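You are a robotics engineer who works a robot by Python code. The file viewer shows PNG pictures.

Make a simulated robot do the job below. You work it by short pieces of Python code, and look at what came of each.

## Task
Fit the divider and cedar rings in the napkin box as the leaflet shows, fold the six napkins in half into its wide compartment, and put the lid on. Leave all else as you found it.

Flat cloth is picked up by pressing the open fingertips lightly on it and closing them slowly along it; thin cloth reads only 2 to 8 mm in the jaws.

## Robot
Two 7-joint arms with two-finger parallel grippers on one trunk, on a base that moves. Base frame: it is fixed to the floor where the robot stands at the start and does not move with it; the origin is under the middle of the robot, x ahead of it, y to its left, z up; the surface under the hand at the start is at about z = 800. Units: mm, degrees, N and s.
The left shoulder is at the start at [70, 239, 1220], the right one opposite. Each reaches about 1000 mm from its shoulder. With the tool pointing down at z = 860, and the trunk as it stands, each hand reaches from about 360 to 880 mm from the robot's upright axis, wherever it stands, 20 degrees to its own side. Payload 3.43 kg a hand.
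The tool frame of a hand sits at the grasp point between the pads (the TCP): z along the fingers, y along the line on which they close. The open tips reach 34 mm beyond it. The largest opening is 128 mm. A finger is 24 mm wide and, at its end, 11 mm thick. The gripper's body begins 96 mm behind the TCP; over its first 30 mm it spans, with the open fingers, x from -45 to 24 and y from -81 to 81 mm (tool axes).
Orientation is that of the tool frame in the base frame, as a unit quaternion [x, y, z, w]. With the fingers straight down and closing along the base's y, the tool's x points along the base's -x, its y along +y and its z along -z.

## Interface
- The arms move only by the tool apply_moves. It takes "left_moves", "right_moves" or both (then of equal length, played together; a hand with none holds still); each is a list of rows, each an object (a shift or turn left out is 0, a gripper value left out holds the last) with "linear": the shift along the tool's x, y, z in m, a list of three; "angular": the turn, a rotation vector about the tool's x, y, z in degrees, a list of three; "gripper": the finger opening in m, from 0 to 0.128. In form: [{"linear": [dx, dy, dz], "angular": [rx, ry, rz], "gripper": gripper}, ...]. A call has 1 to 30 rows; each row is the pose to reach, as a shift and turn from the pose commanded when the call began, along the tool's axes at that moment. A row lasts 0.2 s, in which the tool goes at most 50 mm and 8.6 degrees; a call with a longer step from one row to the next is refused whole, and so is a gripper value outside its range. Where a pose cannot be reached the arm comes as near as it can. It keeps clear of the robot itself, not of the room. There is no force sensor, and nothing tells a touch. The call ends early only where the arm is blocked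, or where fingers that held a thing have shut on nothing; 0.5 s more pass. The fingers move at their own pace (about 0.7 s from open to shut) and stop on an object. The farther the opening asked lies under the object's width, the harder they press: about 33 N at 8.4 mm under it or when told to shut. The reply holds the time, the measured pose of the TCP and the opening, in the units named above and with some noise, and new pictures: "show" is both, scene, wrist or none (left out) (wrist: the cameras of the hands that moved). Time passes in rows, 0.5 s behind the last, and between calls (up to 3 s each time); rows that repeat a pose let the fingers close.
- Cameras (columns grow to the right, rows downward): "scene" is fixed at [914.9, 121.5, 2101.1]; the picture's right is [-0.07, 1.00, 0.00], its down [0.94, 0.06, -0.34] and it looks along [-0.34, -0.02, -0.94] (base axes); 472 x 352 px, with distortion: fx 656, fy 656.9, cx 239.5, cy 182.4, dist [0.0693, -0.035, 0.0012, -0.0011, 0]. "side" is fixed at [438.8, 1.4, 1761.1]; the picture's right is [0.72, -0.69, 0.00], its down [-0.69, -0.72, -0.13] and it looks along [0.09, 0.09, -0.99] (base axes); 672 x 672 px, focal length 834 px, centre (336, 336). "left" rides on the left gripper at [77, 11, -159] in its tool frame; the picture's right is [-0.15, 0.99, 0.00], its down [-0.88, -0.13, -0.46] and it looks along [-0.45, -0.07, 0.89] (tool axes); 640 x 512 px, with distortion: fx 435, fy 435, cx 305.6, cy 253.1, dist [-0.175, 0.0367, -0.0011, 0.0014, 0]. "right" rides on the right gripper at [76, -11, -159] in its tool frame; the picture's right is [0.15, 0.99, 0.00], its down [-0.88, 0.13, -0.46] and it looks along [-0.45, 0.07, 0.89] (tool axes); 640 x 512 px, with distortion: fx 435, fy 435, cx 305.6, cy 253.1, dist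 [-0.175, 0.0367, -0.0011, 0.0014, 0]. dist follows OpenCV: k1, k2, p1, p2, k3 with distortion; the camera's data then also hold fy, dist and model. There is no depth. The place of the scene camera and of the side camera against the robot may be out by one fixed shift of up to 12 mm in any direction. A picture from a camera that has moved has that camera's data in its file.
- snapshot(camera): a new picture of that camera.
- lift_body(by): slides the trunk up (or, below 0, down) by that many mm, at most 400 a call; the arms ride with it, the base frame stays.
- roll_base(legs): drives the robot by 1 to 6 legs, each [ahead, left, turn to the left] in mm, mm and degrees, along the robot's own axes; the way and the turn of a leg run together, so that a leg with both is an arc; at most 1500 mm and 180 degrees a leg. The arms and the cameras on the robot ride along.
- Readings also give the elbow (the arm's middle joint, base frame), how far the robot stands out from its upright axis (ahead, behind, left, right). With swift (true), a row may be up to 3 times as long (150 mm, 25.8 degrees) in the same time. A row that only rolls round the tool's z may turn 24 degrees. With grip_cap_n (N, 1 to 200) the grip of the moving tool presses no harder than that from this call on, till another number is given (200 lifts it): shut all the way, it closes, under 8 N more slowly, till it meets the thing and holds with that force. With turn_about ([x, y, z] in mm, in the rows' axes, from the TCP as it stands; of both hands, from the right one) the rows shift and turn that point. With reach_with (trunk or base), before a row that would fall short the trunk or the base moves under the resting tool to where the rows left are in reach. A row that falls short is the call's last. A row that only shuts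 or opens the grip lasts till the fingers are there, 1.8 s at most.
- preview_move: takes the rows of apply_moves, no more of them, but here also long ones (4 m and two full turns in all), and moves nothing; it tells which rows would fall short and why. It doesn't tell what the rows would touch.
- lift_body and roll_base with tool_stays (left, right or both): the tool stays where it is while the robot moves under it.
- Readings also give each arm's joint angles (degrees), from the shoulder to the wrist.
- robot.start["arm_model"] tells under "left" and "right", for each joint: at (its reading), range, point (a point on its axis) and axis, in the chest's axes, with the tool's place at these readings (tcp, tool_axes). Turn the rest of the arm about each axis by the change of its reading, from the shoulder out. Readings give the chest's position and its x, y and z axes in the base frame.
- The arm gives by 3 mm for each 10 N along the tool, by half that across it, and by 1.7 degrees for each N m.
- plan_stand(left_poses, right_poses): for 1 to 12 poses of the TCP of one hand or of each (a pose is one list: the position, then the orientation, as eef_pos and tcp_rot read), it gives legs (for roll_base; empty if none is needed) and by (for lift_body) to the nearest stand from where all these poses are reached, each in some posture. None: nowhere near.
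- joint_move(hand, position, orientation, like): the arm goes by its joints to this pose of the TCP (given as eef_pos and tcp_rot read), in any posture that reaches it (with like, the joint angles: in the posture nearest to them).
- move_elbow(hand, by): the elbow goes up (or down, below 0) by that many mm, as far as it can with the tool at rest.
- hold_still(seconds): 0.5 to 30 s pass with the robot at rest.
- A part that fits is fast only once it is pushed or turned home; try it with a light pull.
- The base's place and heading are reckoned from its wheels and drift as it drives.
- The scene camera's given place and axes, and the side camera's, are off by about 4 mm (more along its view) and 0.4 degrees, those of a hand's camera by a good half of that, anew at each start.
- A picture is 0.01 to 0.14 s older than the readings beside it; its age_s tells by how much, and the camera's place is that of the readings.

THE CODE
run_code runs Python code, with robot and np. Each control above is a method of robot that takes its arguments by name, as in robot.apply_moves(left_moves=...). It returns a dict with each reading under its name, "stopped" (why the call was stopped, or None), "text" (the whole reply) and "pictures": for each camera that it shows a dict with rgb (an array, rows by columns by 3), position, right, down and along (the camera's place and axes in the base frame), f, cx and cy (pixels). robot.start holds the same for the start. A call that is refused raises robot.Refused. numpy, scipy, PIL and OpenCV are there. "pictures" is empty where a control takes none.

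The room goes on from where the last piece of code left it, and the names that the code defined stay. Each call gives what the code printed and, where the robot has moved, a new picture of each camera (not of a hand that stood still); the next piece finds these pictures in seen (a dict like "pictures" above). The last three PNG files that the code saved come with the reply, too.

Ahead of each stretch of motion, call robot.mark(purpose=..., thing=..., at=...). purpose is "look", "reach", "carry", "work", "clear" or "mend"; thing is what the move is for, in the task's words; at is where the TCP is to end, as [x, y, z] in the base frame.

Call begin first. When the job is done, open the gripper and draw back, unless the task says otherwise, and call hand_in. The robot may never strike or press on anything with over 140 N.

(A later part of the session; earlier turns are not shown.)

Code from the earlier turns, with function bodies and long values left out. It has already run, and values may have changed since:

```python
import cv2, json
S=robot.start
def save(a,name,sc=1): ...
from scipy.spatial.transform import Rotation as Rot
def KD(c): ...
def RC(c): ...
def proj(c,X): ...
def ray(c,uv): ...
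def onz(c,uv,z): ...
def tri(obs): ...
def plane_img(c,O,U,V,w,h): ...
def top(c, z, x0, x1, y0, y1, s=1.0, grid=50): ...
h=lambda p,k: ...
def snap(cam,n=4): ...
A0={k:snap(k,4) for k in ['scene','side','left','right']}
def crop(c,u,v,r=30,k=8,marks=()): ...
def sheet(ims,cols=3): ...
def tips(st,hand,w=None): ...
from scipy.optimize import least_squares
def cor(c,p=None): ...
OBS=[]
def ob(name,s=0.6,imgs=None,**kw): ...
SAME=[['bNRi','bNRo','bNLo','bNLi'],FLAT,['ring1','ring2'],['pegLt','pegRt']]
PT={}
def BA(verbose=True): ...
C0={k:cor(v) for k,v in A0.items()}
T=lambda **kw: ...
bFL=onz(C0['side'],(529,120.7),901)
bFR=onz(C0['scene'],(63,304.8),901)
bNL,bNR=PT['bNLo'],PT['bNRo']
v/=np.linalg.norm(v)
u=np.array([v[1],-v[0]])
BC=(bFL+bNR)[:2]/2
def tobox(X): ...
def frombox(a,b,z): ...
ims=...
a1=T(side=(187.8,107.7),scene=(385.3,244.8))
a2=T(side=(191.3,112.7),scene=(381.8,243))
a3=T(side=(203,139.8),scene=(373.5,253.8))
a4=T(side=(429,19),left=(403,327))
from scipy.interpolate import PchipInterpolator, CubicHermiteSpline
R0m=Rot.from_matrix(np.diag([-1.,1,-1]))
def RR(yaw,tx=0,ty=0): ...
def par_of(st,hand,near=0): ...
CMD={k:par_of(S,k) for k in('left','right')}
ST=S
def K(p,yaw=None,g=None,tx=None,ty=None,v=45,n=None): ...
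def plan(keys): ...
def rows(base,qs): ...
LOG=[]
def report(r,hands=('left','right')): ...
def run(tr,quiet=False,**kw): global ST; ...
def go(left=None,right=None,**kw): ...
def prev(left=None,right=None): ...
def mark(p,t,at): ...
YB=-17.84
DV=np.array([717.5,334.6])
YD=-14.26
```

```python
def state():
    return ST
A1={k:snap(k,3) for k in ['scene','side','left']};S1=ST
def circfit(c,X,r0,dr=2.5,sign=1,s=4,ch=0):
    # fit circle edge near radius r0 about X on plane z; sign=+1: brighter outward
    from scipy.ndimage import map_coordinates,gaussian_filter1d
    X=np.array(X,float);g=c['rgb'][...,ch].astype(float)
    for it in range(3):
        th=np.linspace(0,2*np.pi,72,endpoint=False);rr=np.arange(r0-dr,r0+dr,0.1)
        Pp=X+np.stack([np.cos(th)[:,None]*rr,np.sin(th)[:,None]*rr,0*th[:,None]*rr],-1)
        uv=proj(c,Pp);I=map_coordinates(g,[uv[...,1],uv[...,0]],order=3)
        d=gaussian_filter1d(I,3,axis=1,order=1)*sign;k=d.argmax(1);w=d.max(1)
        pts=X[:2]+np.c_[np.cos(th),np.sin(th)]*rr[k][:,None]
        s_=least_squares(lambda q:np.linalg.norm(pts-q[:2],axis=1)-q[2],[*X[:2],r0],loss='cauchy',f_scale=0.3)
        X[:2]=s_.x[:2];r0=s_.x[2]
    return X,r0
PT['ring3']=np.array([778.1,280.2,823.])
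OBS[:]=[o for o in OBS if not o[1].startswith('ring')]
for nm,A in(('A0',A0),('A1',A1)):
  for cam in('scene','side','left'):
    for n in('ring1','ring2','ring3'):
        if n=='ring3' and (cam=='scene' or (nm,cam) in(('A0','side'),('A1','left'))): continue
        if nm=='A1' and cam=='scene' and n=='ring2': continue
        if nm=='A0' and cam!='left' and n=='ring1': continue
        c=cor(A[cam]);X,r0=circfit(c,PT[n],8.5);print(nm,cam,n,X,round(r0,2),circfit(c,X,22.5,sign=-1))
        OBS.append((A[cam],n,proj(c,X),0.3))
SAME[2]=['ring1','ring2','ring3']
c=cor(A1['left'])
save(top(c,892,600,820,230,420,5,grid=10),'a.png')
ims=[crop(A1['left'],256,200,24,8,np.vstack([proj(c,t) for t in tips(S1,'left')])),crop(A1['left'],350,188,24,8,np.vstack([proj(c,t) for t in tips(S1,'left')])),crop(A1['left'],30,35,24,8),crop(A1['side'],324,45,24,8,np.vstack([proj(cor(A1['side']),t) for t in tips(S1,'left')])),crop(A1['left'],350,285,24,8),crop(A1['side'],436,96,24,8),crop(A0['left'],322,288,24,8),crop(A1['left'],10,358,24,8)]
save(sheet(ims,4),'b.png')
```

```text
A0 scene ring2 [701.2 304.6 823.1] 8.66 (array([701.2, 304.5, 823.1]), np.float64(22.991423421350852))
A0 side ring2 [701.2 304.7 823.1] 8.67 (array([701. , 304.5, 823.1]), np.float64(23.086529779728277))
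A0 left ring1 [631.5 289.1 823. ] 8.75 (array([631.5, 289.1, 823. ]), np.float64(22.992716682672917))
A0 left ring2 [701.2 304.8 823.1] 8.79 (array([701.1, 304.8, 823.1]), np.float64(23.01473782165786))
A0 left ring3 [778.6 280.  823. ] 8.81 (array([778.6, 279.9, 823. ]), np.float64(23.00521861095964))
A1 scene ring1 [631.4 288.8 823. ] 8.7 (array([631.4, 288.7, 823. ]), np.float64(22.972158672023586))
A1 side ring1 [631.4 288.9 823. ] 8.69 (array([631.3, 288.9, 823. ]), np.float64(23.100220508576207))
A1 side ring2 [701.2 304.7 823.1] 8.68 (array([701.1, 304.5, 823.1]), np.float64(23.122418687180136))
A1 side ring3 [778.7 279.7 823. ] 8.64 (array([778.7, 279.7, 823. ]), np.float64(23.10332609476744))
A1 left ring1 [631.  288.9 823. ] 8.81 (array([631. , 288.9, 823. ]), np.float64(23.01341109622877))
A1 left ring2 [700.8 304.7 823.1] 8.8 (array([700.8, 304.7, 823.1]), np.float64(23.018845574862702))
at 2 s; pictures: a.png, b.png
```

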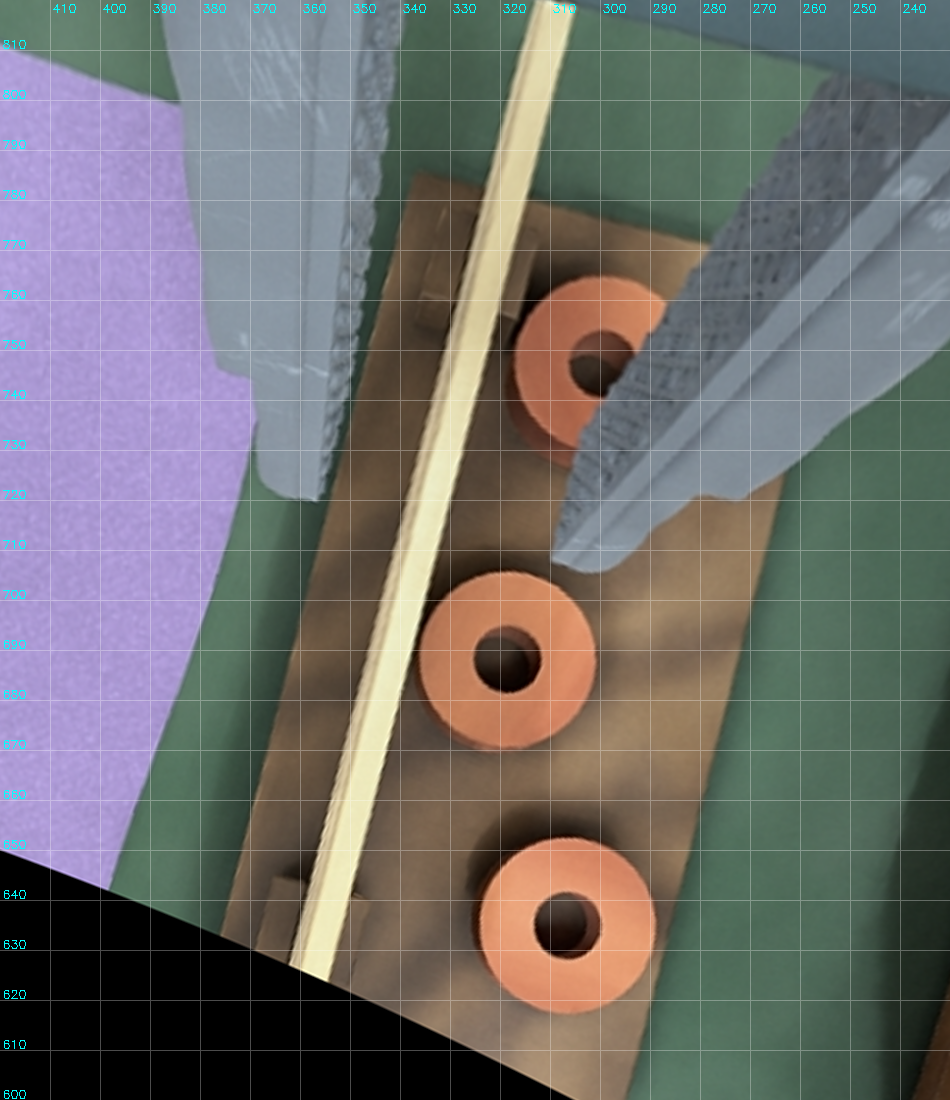

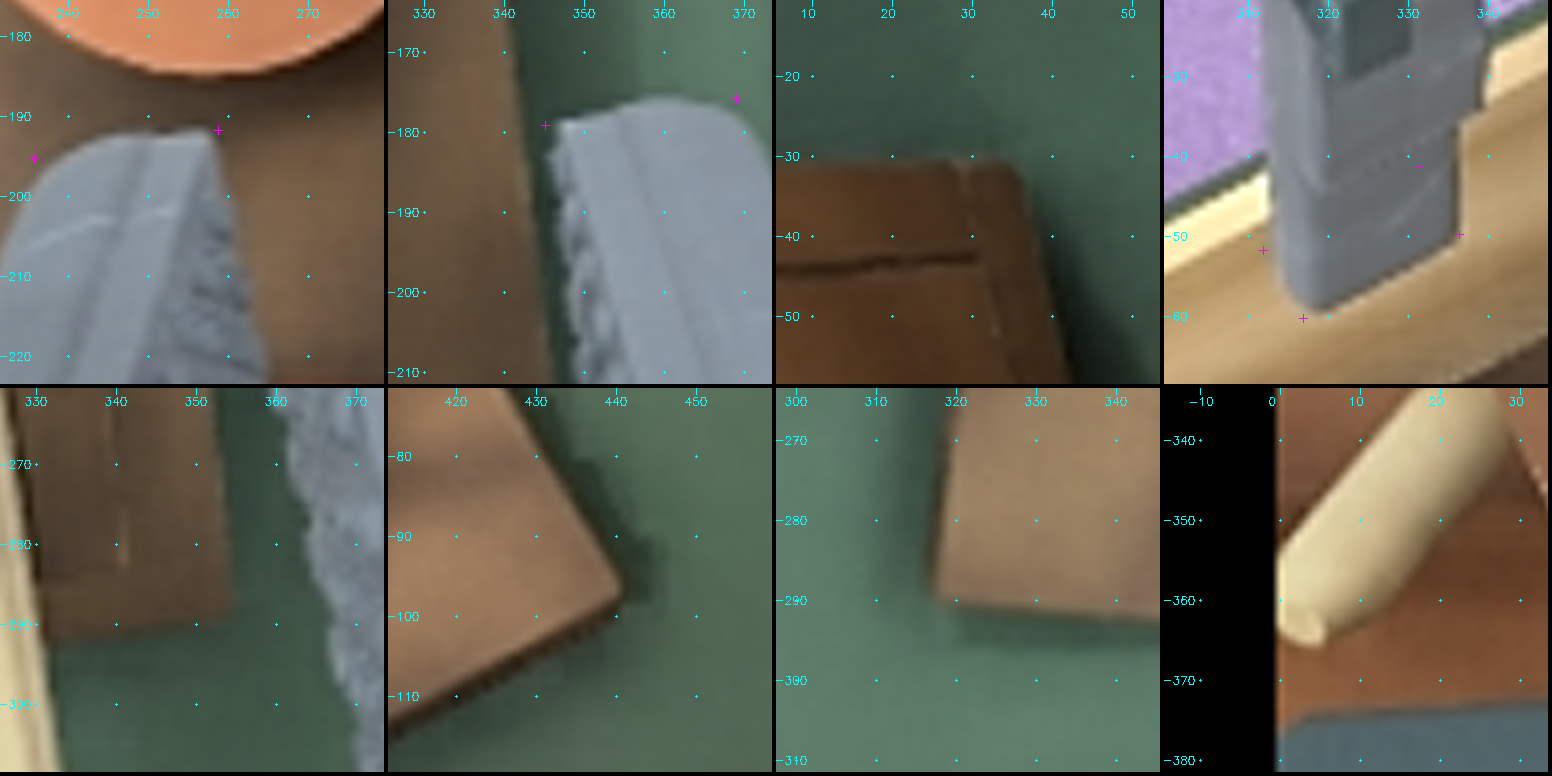

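```python
ob('pegLt',imgs=A1,left=(2.8,363))
ob('trayF',side=(441.3,96.8),left=(316.7,290))
BA()
print(A1['left']['position'],seen['left']['position'],LOG[-1])
go(left=[K([*DV,884],g=30,v=22),K(None,g=0,n=1)],quiet=False)
```

```text
cost 15.515928647111966 shift [-6.5 -2.1  4.2 11.5]
scene [-0.31, -0.14, 0.14, -1.27, -12.42, 2.71]
side [0.08, 0.16, 0.22, -1.3, 4.54, -9.3]
left [-0.04, 0.13, -0.24, -0.55, 1.46, 3.11]
right [-0.02, 0.1, -0.28, -1.19, -1.73, 0.13]
bNLi [562.5 181.1 901.6] [0.5 0.5 1.3]
bNLo [556.2 192.1 901.3] [0.5 0.5 1.3]
bNRb [ 453.7 -124.7  796.7] [1.  1.  5.1]
bNRi [ 464.9 -120.6  901.2] [0.7 0.6 1.4]
bNRo [ 454.1 -125.8  901.6] [0.6 0.6 1.4]
leafTR [ 316.3   21.2 1063.8] [1.3 1.  4.1]
leafb [354.4  11.7 798. ] [0.9 0.9 2.3]
lid [ 424.1 -229.7  808.7] [0.9 1.  4.2]
pegLt [756.5  52.  874.6] [0.7 0.8 1.3]
pegRb [ 697.5 -129.2  807.5] [1.4 1.  2.7]
pegRt [ 698.2 -128.9  874.6] [0.9 0.9 1.6]
pink [546.8 412.8 797.2] [0.9 1.3 2. ]
purple [590.2 427.4 797.3] [0.8 1.2 1.9]
ring1 [631.  289.1 823.7] [0.5 0.5 0.9]
ring2 [700.6 304.9 823.6] [0.5 0.4 1. ]
ring3 [778.  280.1 823.4] [0.7 0.5 1.2]
tray [577.8 269.8 808.7] [0.7 0.9 3.6]
trayF [809.  211.9 807.7] [1.7 0.7 3. ]
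yel [444.2 -35.3 797.3] [0.8 0.8 1.9]
yel2 [181.9  40.7 797.3] [1.4 1.  2. ]
[(('tip', 'scene'), array([-2.7, -0.8]))]
[ 645.6  364.8 1116.2] [ 645.6  364.8 1116.2] clock: 2.4
left_eef_pos: [716.6, 334.3, 956.3]
left_tcp_rot: [0.124, 0.992, 0.001, -0.002]
left_width: 40.3
left_joint angles: [83.6, 40.7, -82.2, 75.0, 84.2, -92.2, 19.6]
left_elbow: [414.0, 494.0, 1186.0]
right_eef_pos: [490.5, -177.5, 1032.9]
right_tcp_rot: [-0.002, 1.0, -0.001, -0.001]
right_width: 128.0
right_joint angles: [89.6, 42.2, -80.5, 124.3, -85.2, 97.9, -97.7]
right_elbow: [409.0, -503.0, 1223.0]
left joints allow a turn about the tool's z of: [190.0, -150.0]
trunk travel left (down, up): [-700.0, 240.0]
robot x, y, heading: [2.5, 1.0, -0.1]
stands out: [770.0, 300.0, 570.0, 580.0]
chest position: [5.4, 0.3, 1219.7]
chest axes: [[1.0, 0.0001, -0.0044], [-0.0001, 1.0, -0.0002], [0.0044, 0.0002, 1.0]]
rows 5
left [716.4 334.2 884.8 -14.3   0.    0.    5.4] err [-1.1 -0.4  0.8  0.   0.  -0. ] j [ 79.  40. -84.  73.  82. -86.  19.] elb [413.0, 490.0, 1153.0]
t 4.1 stopped None base [2.5, 1.0, -0.1] chest [5.4, 0.3, 1218.2]
at 4 s; pictures: scene, left, side
```

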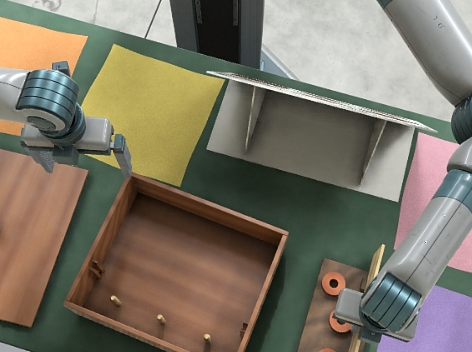

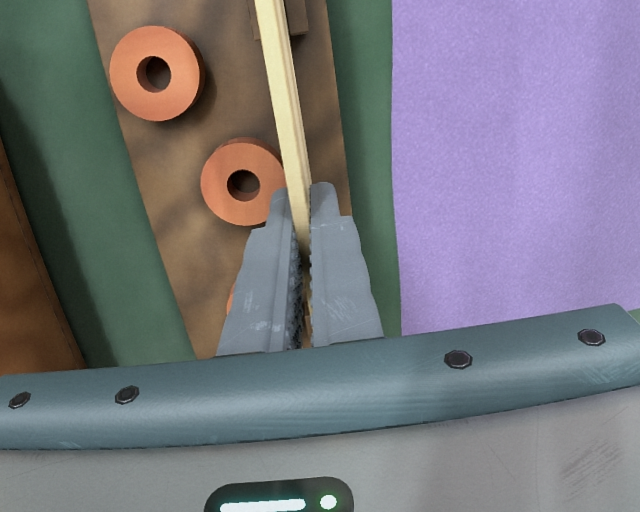

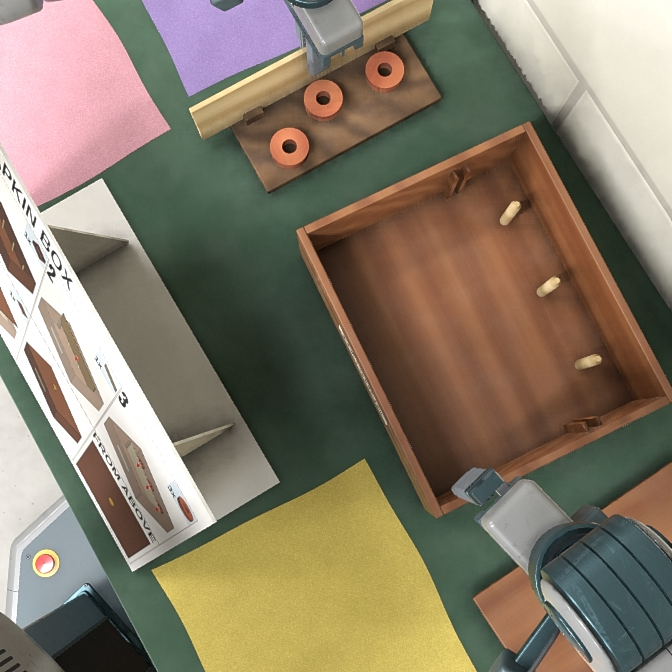

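```python
CMD['left'][:3]+=[-0.9,-0.3,0.9]
A2={'left':snap('left',2)}
p=CMD['left'][:3].copy()
tg=frombox(52,0.8,884)
mark('carry','divider',tg)
go(left=[K([p[0],p[1],925],v=14),K([p[0]-2,p[1]-15,1000],YD-4,v=30),K(frombox(52,20,1005),YB-87),K(frombox(52,0.8,984),YB-90,v=12)])
```

```text
rows 23
left [ 688.   -26.1  984.5 -107.6   -0.3   -0.2    5.4] err [-0.2 -1.   0.5  0.3 -0.3 -0.2] j [ 88.   7. -85.  70.  86. -93. -45.] elb [499.0, 260.0, 1206.0]
t 9.6 stopped None base [2.5, 1.0, -0.1] chest [5.8, -1.3, 1219.3]
at 10 s; pictures: scene, left, side
```

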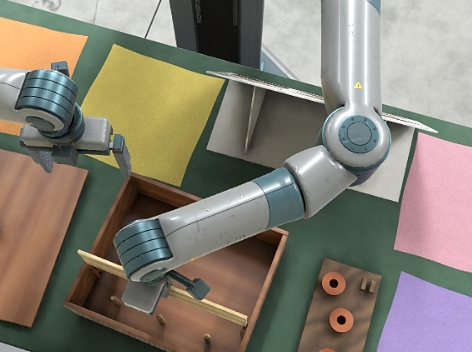

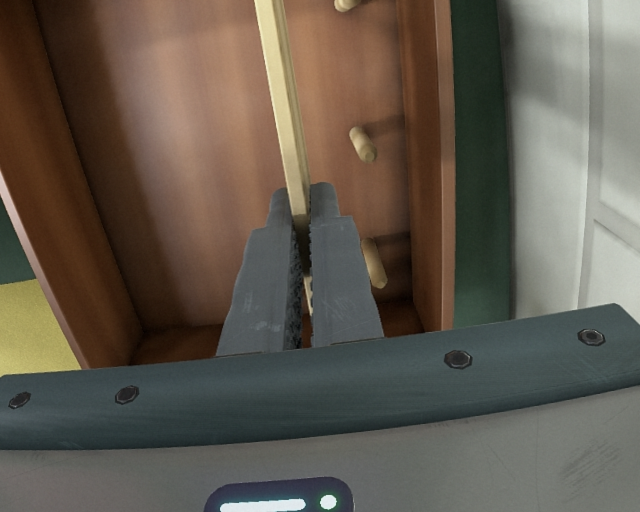

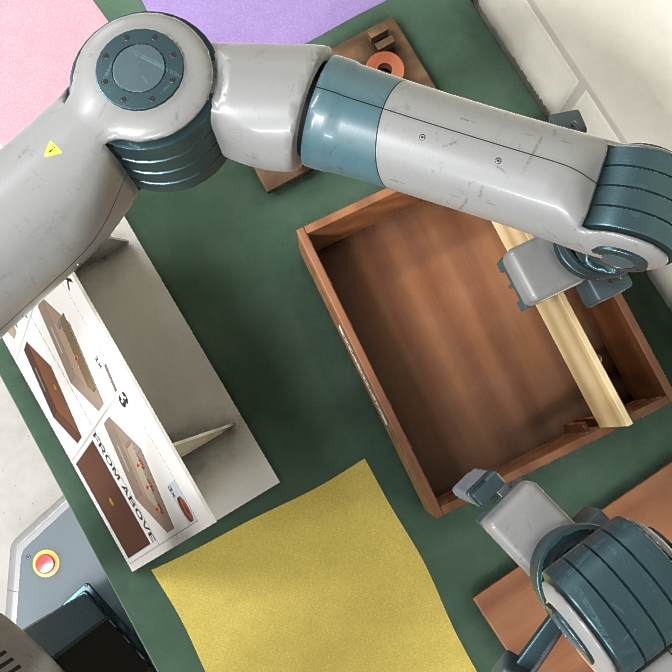

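```python
A3={k:snap(k,3) for k in ['scene','side','left']};S3=ST
for n in('ring1','ring2'):
    c=cor(A2['left']);X,r0=circfit(c,PT[n],8.75);print(n,X-PT[n]);OBS.append((A2['left'],n,proj(c,X),0.3))
p=np.array(ST['left_eef_pos']);R=Rot.from_quat(ST['left_tcp_rot'])
def dv(end): return np.array([p+R.apply([-0.8+end*156.5,y,z]) for y in(-3,3) for z in(-7.2,76.8)])
print(tobox(dv(1)),tobox(dv(-1)))
ims=[]
for cam,end in(('side',-1),('scene',-1),('scene',1)):
    uv=proj(cor(A3[cam]),dv(end));m=uv.mean(0);ims.append(crop(A3[cam],m[0],m[1],24,10,uv))
c=cor(A3['left'])
for vv in(0,-95):
    uv=proj(c,np.array([frombox(93,vv,874.6)]));ims.append(crop(c,*uv[0],24,10,uv))
uv=proj(c,dv(-1));ims.append(crop(c,308,305,24,10,uv))
save(sheet(ims,3),'a.png')
def topbox(c,z,u0,u1,v0,v1,s=3,grid=50,marks=()):
    w=int((v1-v0)*s);hh=int((u1-u0)*s)
    im=plane_img(c,frombox(u1,v1,z),np.r_[-v,0]/s,np.r_[-u,0]/s,w,hh).copy();ov=im.copy()
    for a in range(int(np.ceil(u0/grid)*grid),int(u1),grid):
        r=int(round((u1-a)*s));cv2.line(ov,(0,r),(w,r),(255,255,255),1)
        for I in(im,ov):cv2.putText(I,str(a),(2,r-2),0,0.4,(0,255,255),1)
    for b in range(int(np.ceil(v0/grid)*grid),int(v1),grid):
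        q=int(round((v1-b)*s));cv2.line(ov,(q,0),(q,hh),(255,255,255),1)
        for I in(im,ov):cv2.putText(I,str(b),(q+2,12),0,0.4,(0,255,255),1)
    im=cv2.addWeighted(im,0.75,ov,0.25,0)
    for a,b in marks: cv2.drawMarker(im,(int((v1-b)*s),int((u1-a)*s)),(255,0,255),0,9,1)
    return im
save(topbox(c,901.4,-160,160,-200,100,3,10,[(140,0),(131.2,0),(-131.2,-100),(-140,-100)]),'b.png')
```

```text
ring1 [0.1 0.1 0. ]
ring2 [-0.  0.  0.]
[[ 48.4 155.5 991.1]
 [ 48.8 155.2 907.1]
 [ 54.4 155.5 991.2]
 [ 54.8 155.2 907.2]] [[  49.8 -157.5  992.2]
 [  50.3 -157.8  908.2]
 [  55.8 -157.5  992.3]
 [  56.3 -157.8  908.3]]
at 10 s; pictures: a.png, b.png
```

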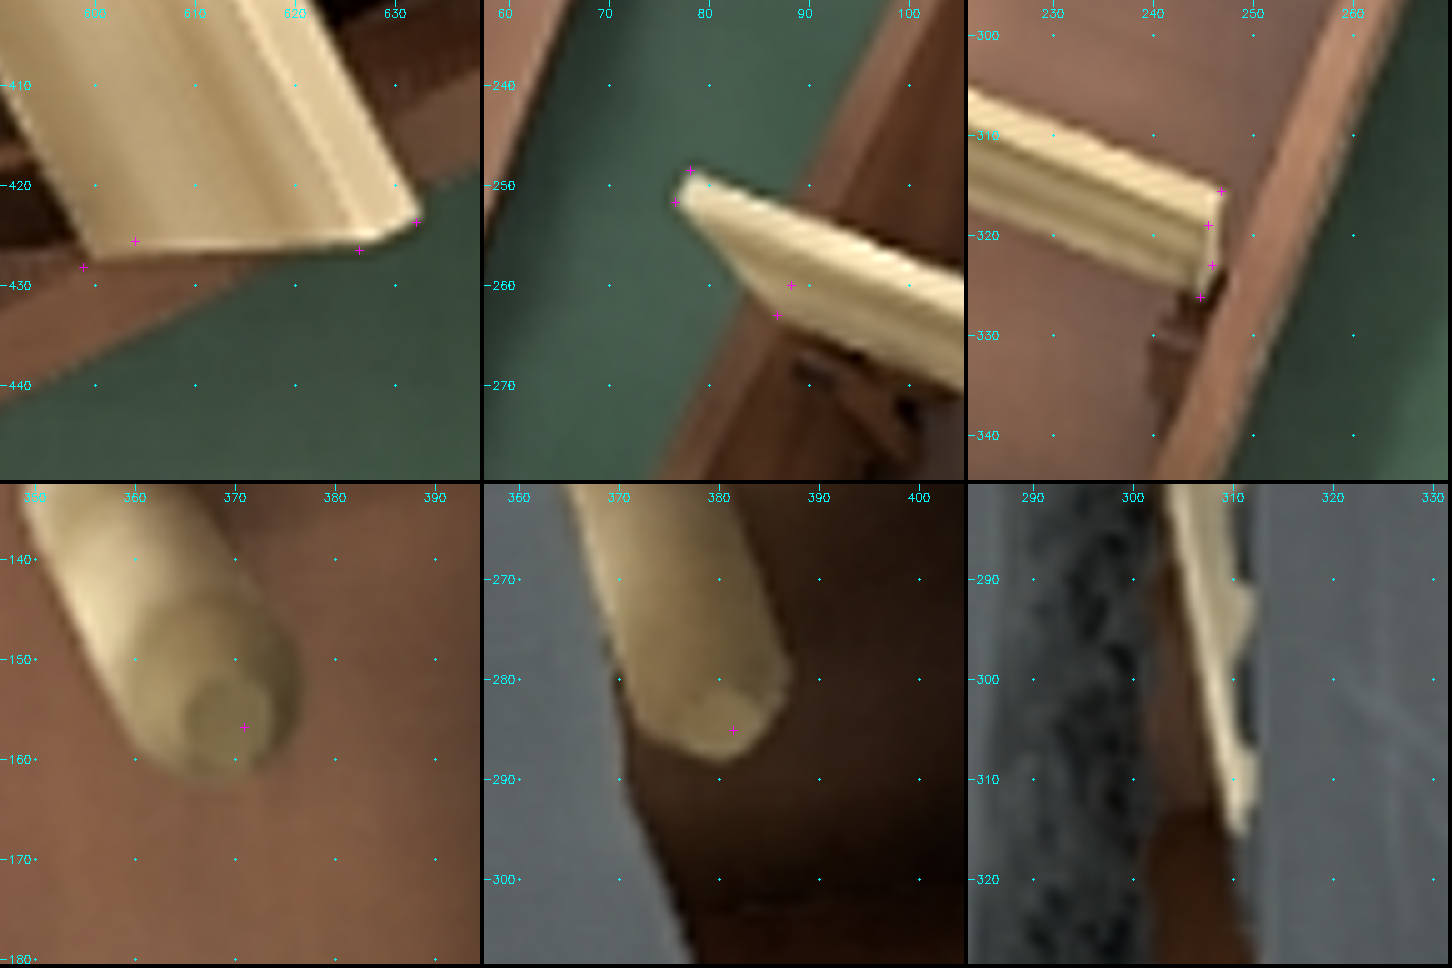

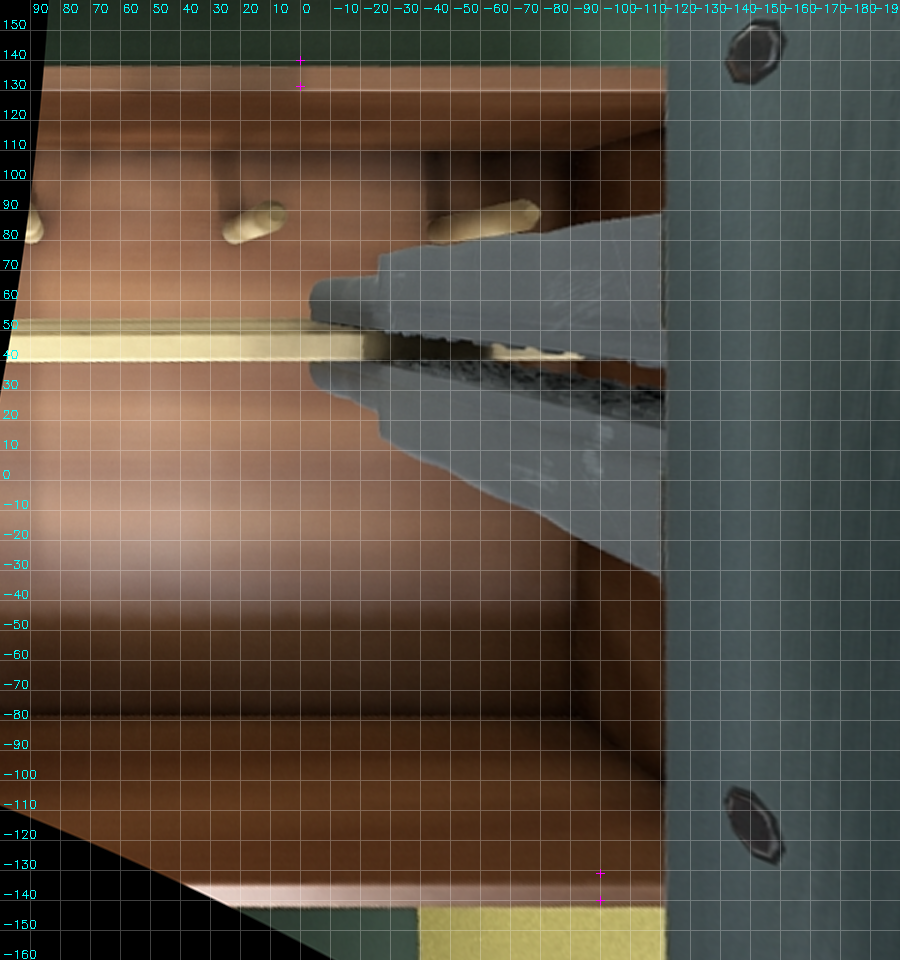

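```python
CT={}
for hd in('left','right'):
    R=Rot.from_quat(S[hd+'_tcp_rot']);c=S['pictures'][hd]
    CT[hd]=(R.inv().apply(c['position']-np.array(S[hd+'_eef_pos'])),R.inv()*Rot.from_matrix(RC(c).T))
def toolpose(c):
    t,Rc=CT[c['name']];R=Rot.from_matrix(RC(c).T)*Rc.inv();p=c['position']-R.apply(t)
    return par_of({c['name']+'_tcp_rot':R.as_quat(),c['name']+'_eef_pos':p,c['name']+'_width':0},c['name'],CMD[c['name']][3])[:6]
print(toolpose(A3['left']),CMD['left'])
mark('work','divider',frombox(51.2,1.3,880))
go(left=[K(frombox(51.2,1.3,955),YB-90.15,v=10),K(frombox(51.2,1.3,890),v=16),K(frombox(51.2,1.3,879),v=5)])
print(tobox(np.array(ST['left_eef_pos'])))
```

```text
[ 687.3  -24.9  984.5 -107.6   -0.4   -0.1] [ 688.2  -25.1  984.  -107.8    0.     0.     0. ]
rows 11
left [ 687.8  -24.4  882.8 -108.    -0.2    0.     5.4] err [ 0.2 -0.   3.8  0.  -0.2  0. ] j [ 80.   7. -89.  68.  81. -86. -47.] elb [493.0, 256.0, 1149.0]
t 12.1 stopped None base [2.5, 1.0, -0.1] chest [5.2, -1.3, 1220.5]
[ 51.4   1.3 882.8]
at 12 s; pictures: scene, left, side
```

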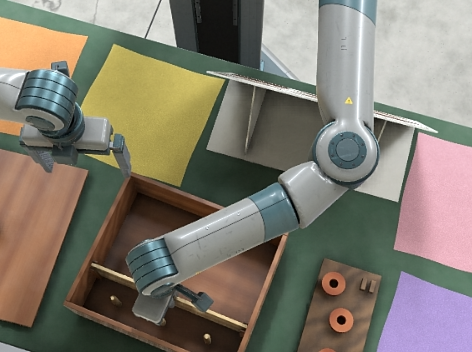

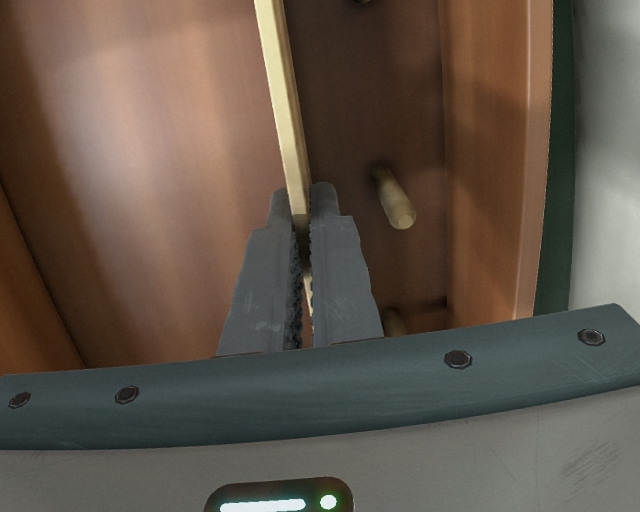

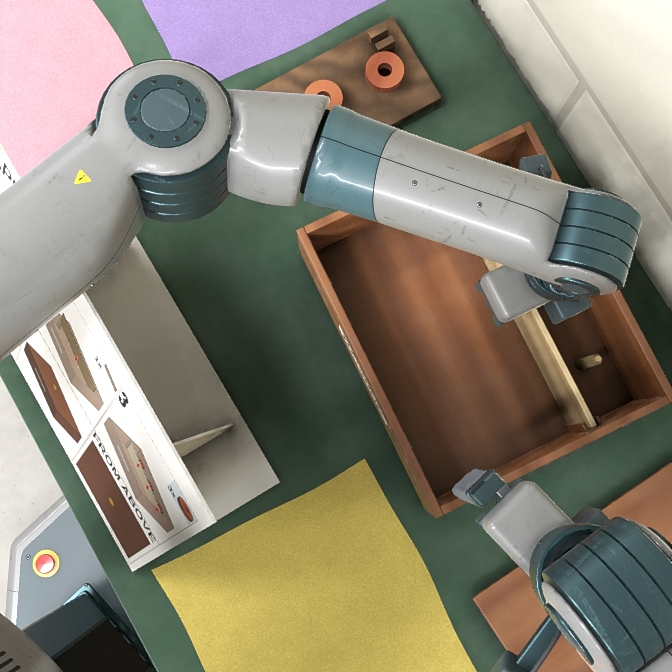

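```python
A4={k:snap(k,4) for k in ['scene','side','left']};S4=ST
from scipy.ndimage import map_coordinates,gaussian_filter1d
def prof(c,z,u0,u1,v0,v1):
    uu=np.arange(u0,u1,0.1);vv=np.linspace(v0,v1,40)
    X=np.array([[frombox(a,b,z) for b in vv] for a in uu]);uv=proj(c,X)
    I=map_coordinates(c['rgb'].astype(float).sum(2),[uv[...,1],uv[...,0]],order=1).mean(1)
    return uu,I
import matplotlib; 
```

```text
Traceback (most recent call last):
  File "code15", line 9, in <module>
    import matplotlib;
    ^^^^^^^^^^^^^^^^^
ModuleNotFoundError: No module named 'matplotlib'
at 12 s; pictures: none, as the robot has not moved
```

```python
g=lambda a:(255*(a/255.)**0.6).astype(np.uint8)
save(np.vstack([np.hstack([g(topbox(cor(A['left']),806,20,150,-60,70,5,10)) for A in(A3,A4)]),np.hstack([g(topbox(cor(A['left']),806,-160,-100,-60,70,5,10)) for A in(A3,A4)])]),'a.png')
save(g(topbox(cor(A4['side']),806,-150,170,-200,100,4,10)),'b.png')
```

```text
at 12 s; pictures: a.png, b.png
```

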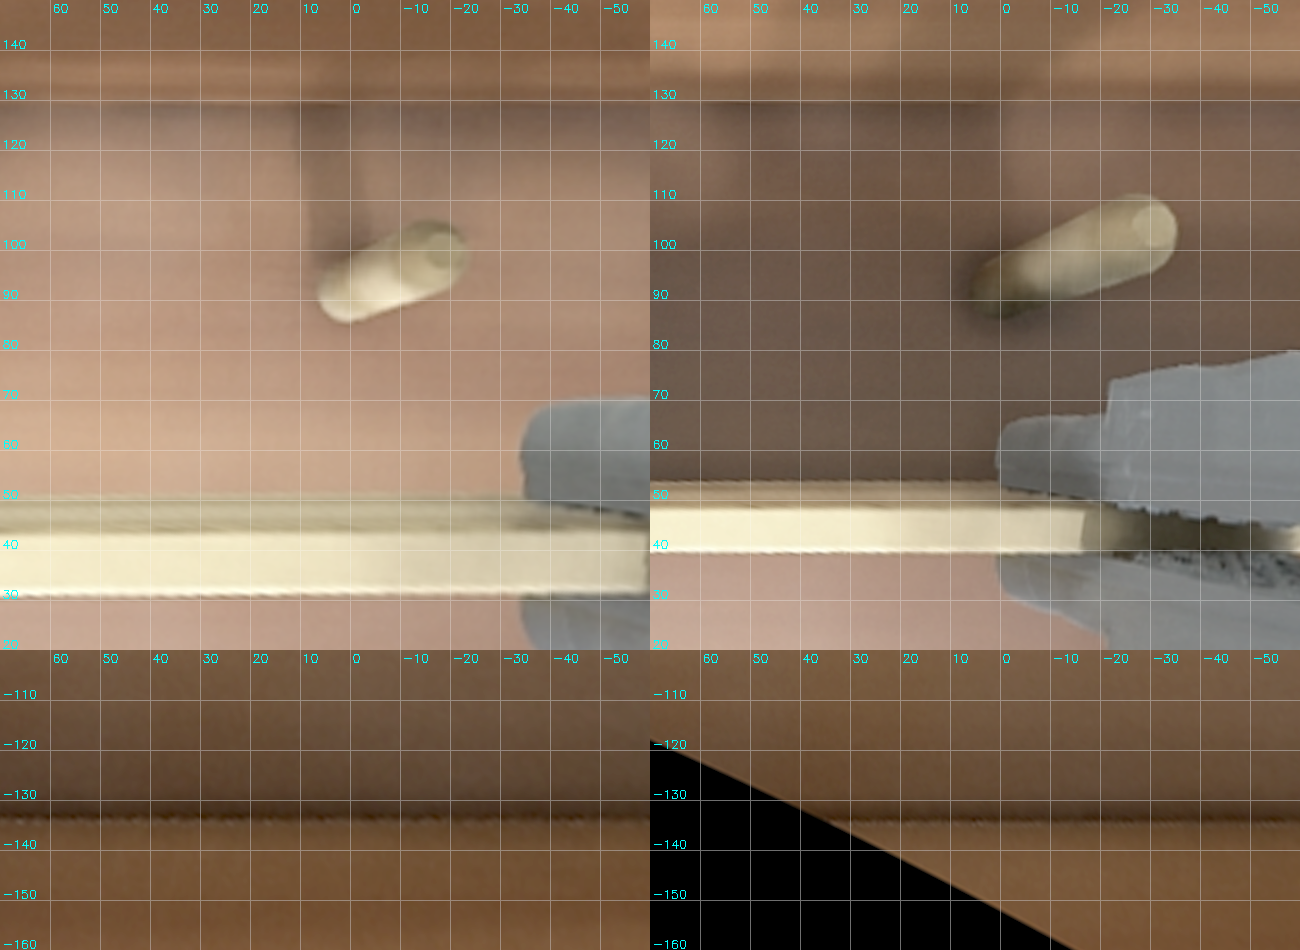

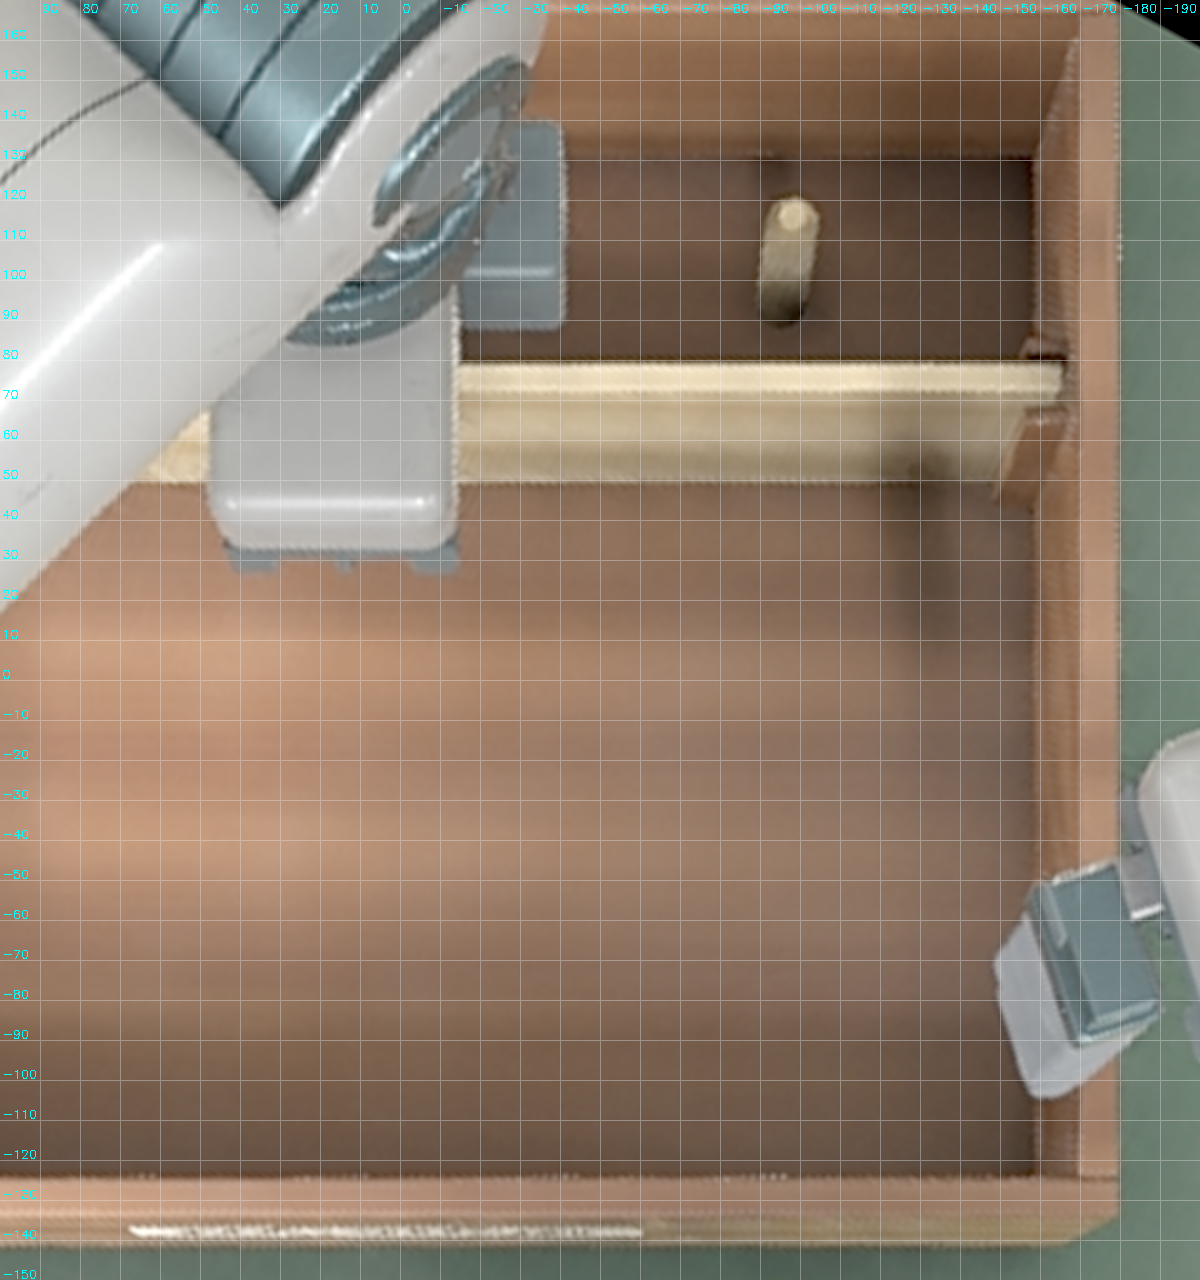

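```python
p=CMD['left'][:3].copy()
mark('clear','divider',[p[0],p[1],950])
go(left=[K([p[0],p[1],882.5],g=26,n=2),K([p[0],p[1],950],g=34,v=30)],quiet=True)
r1=PT['ring1']
mark('reach','cedar ring',[r1[0],r1[1],844.5])
go(left=[K([r1[0]+4,r1[1]-25,950],YB-6,62),K([r1[0],r1[1],880],YB,v=30),K([r1[0],r1[1],844.5],v=14)])
```

```text
rows 19
left [630.7 290.6 845.7 -17.9   0.2  -0.   60.5] err [-0.3  1.5  1.2 -0.1  0.2 -0. ] j [ 74.  45. -86.  94.  78. -83.  31.] elb [382.0, 521.0, 1131.0]
t 17.9 stopped None base [2.5, 1.0, -0.1] chest [4.9, 0.2, 1219.6]
at 18 s; pictures: scene, left, side
```

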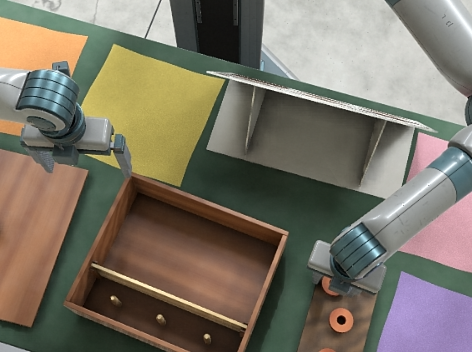

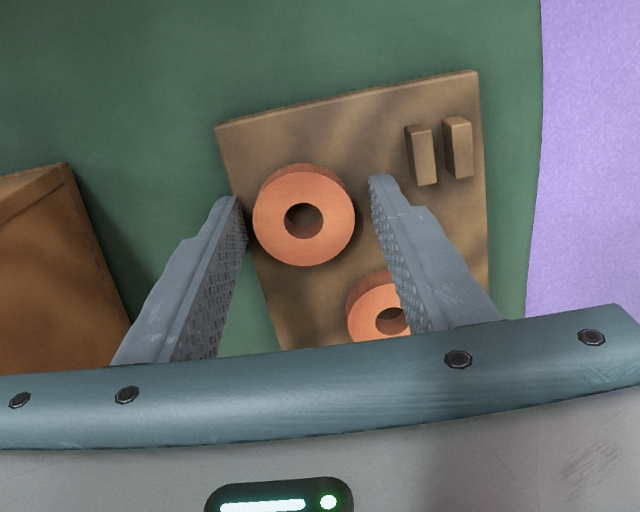

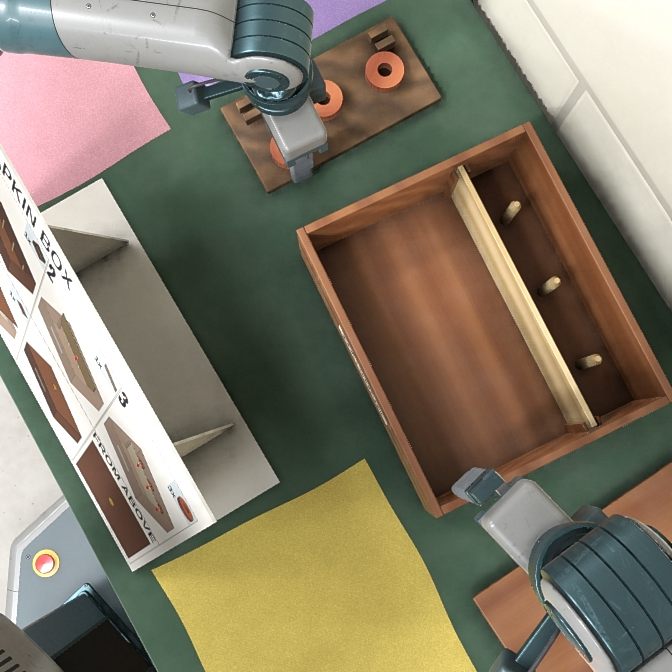

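```python
r=robot.move_elbow(hand='left',by=130);ST=r;report(r,['left'])
go(left=[K(None,g=30,n=1)])
A5={k:snap(k,3) for k in ['left']}
c=cor(A5['left']);tp=toolpose(A5['left']);print(tp)
X,r0=circfit(c,PT['ring1'],8.75);print(X,r0,RR(*tp[3:]).inv().apply(X-tp[:3]))
```

```text
left [630.9 290.4 845.6 -17.9   0.1  -0.   60.5] err [-0.1  1.3  1.1 -0.1  0.1 -0. ] j [ 100.   39. -129.   94.   97.  -57.   32.] elb [418.0, 488.0, 1263.0]
t 19.7 stopped None base [2.5, 1.0, -0.1] chest [4.7, -0.2, 1219.9]
rows 1
left [631.1 290.8 845.7 -17.9   0.    0.1  44.8] err [ 0.1  1.7  1.2 -0.1  0.   0.1] j [ 100.   39. -129.   94.   97.  -57.   32.] elb [418.0, 487.0, 1264.0]
t 20.2 stopped None base [2.5, 1.0, -0.1] chest [4.9, 0.1, 1220.0]
[630.8 290.8 845.8 -17.9  -0.1   0.1]
[631.7 290.6 823.7] 8.820810756289127 [-1.   0.  22.2]
at 20 s; pictures: scene, left, side
```

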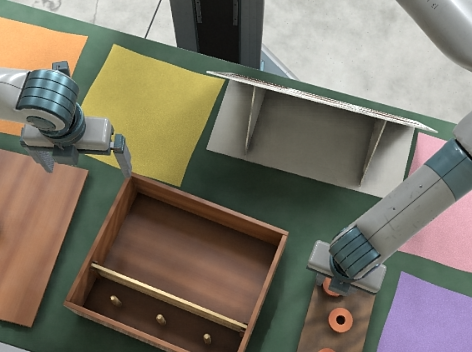

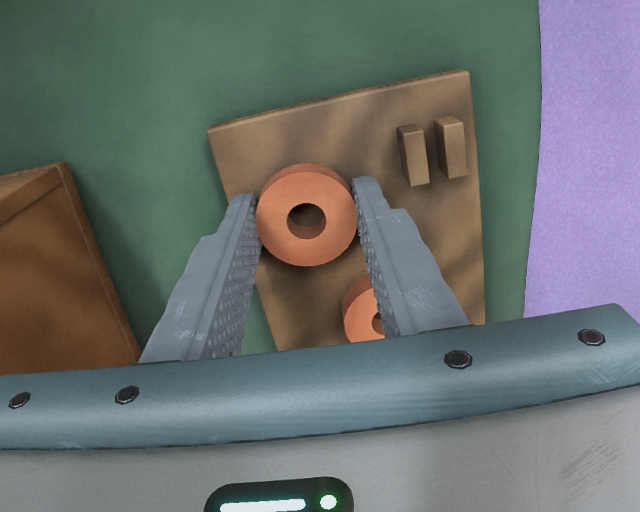

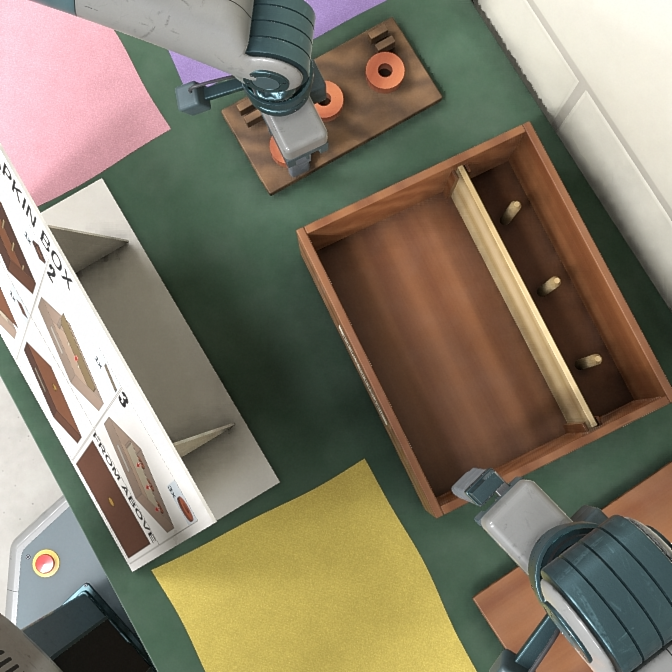

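```python
A5['side']=snap('side',3);A5['scene']=snap('scene',3)
ims=[crop(c,210,132,20,10),crop(c,466,74,20,10),crop(c,305,172,20,10),crop(A5['side'],271,190,20,10),crop(A5['side'],222,108,20,10),crop(A5['side'],380,42,20,10)]
save(sheet(ims,3),'a.png')
print(tri([(c,(207,130)),(cor(A5['side']),(270.5,192))]),tri([(c,(469,72)),(cor(A5['side']),(220,106))]))
save(top(cor(A5['side']),823,570,850,190,380,4,10),'b.png')
```

```text
(array([578.6, 267.6, 807.9]), [0.8, 0.8]) (array([600.4, 373.4, 841.3]), [1.7, 1.7])
at 20 s; pictures: a.png, b.png
```

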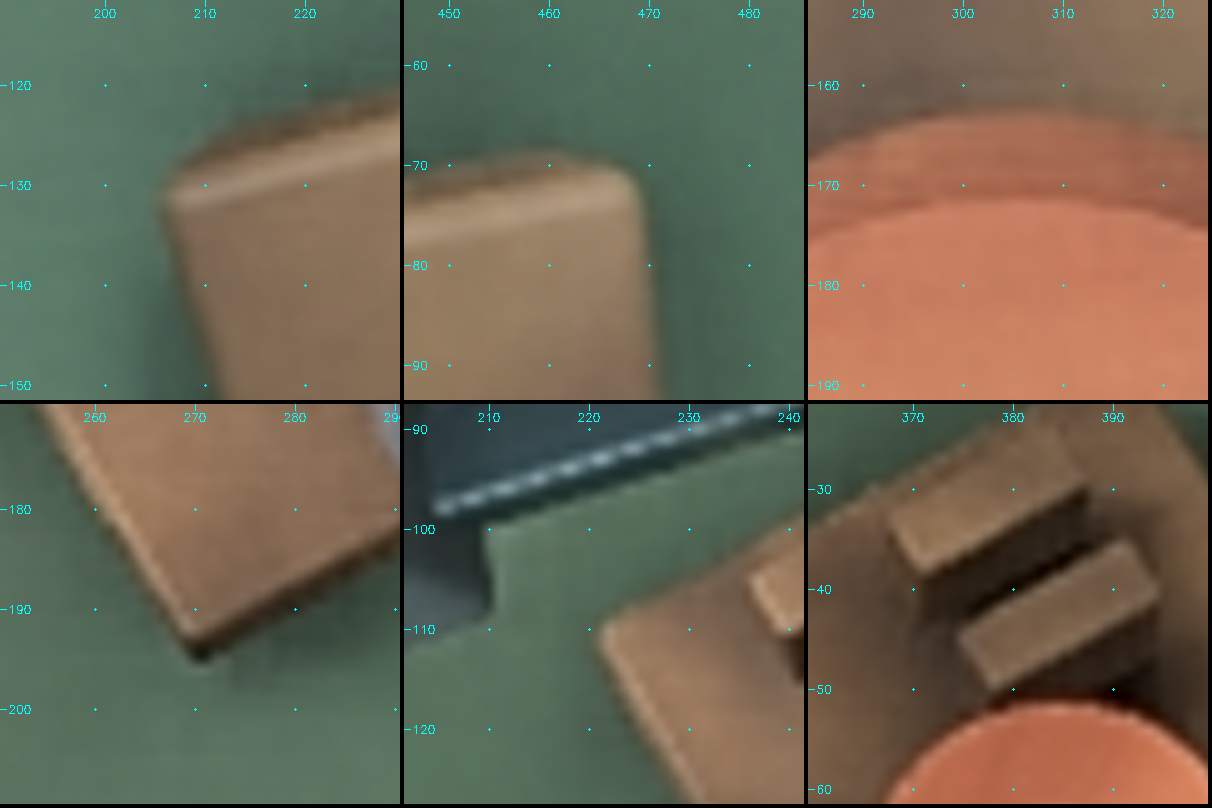

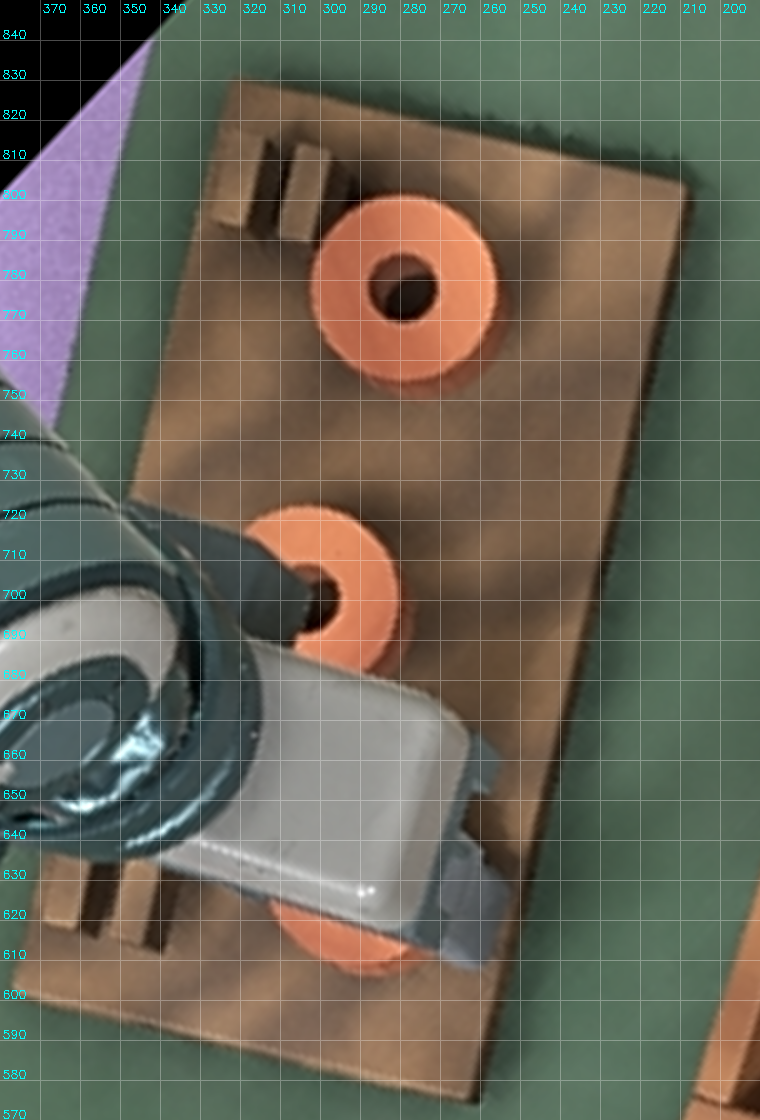

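```python
p=CMD['left'][:3].copy()
tg=frombox(91.2,-95,842.5)
keys=[K([p[0],p[1],890],v=22),K([p[0]+8,p[1]-45,960]),K(frombox(88,-65,962)),K(frombox(91.2,-95,922),v=16)]
prev(left=keys+[K(tg)])
mark('carry','cedar ring',tg)
go(left=keys)
def ringcheck(vv):
    a=snap('left',3);c=cor(a);tp=toolpose(a);R=RR(*tp[3:])
    X,r0=circfit(c,tp[:3]+R.apply([-1,0,22.2]),8.75)
    print('tcp',tobox(tp[:3]),tp[3:],'ring',tobox(X),r0)
    save(topbox(c,874.6,40,140,vv-50,vv+50,8,10,[(92,vv),tuple(tobox(X)[:2])]),'a.png');return a
A6={'left':ringcheck(-95)}
```

```text
20 every row is in reach
rows 18
left [ 696.  -127.9  923.   -17.9    0.     0.1   44.8] err [-0.2  0.4  1.  -0.1  0.   0.1] j [  93.  -10. -111.   50.  106.  -76.   39.] elb [486.0, 133.0, 1234.0]
t 24.3 stopped None base [2.5, 1.0, -0.1] chest [5.7, -2.0, 1219.9]
tcp [ 90.7 -94.9 923. ] [-17.9  -0.1   0.2] ring [ 91.7 -94.9 900.8] 8.824994843945712
at 24 s; pictures: scene, left, side, a.png
```

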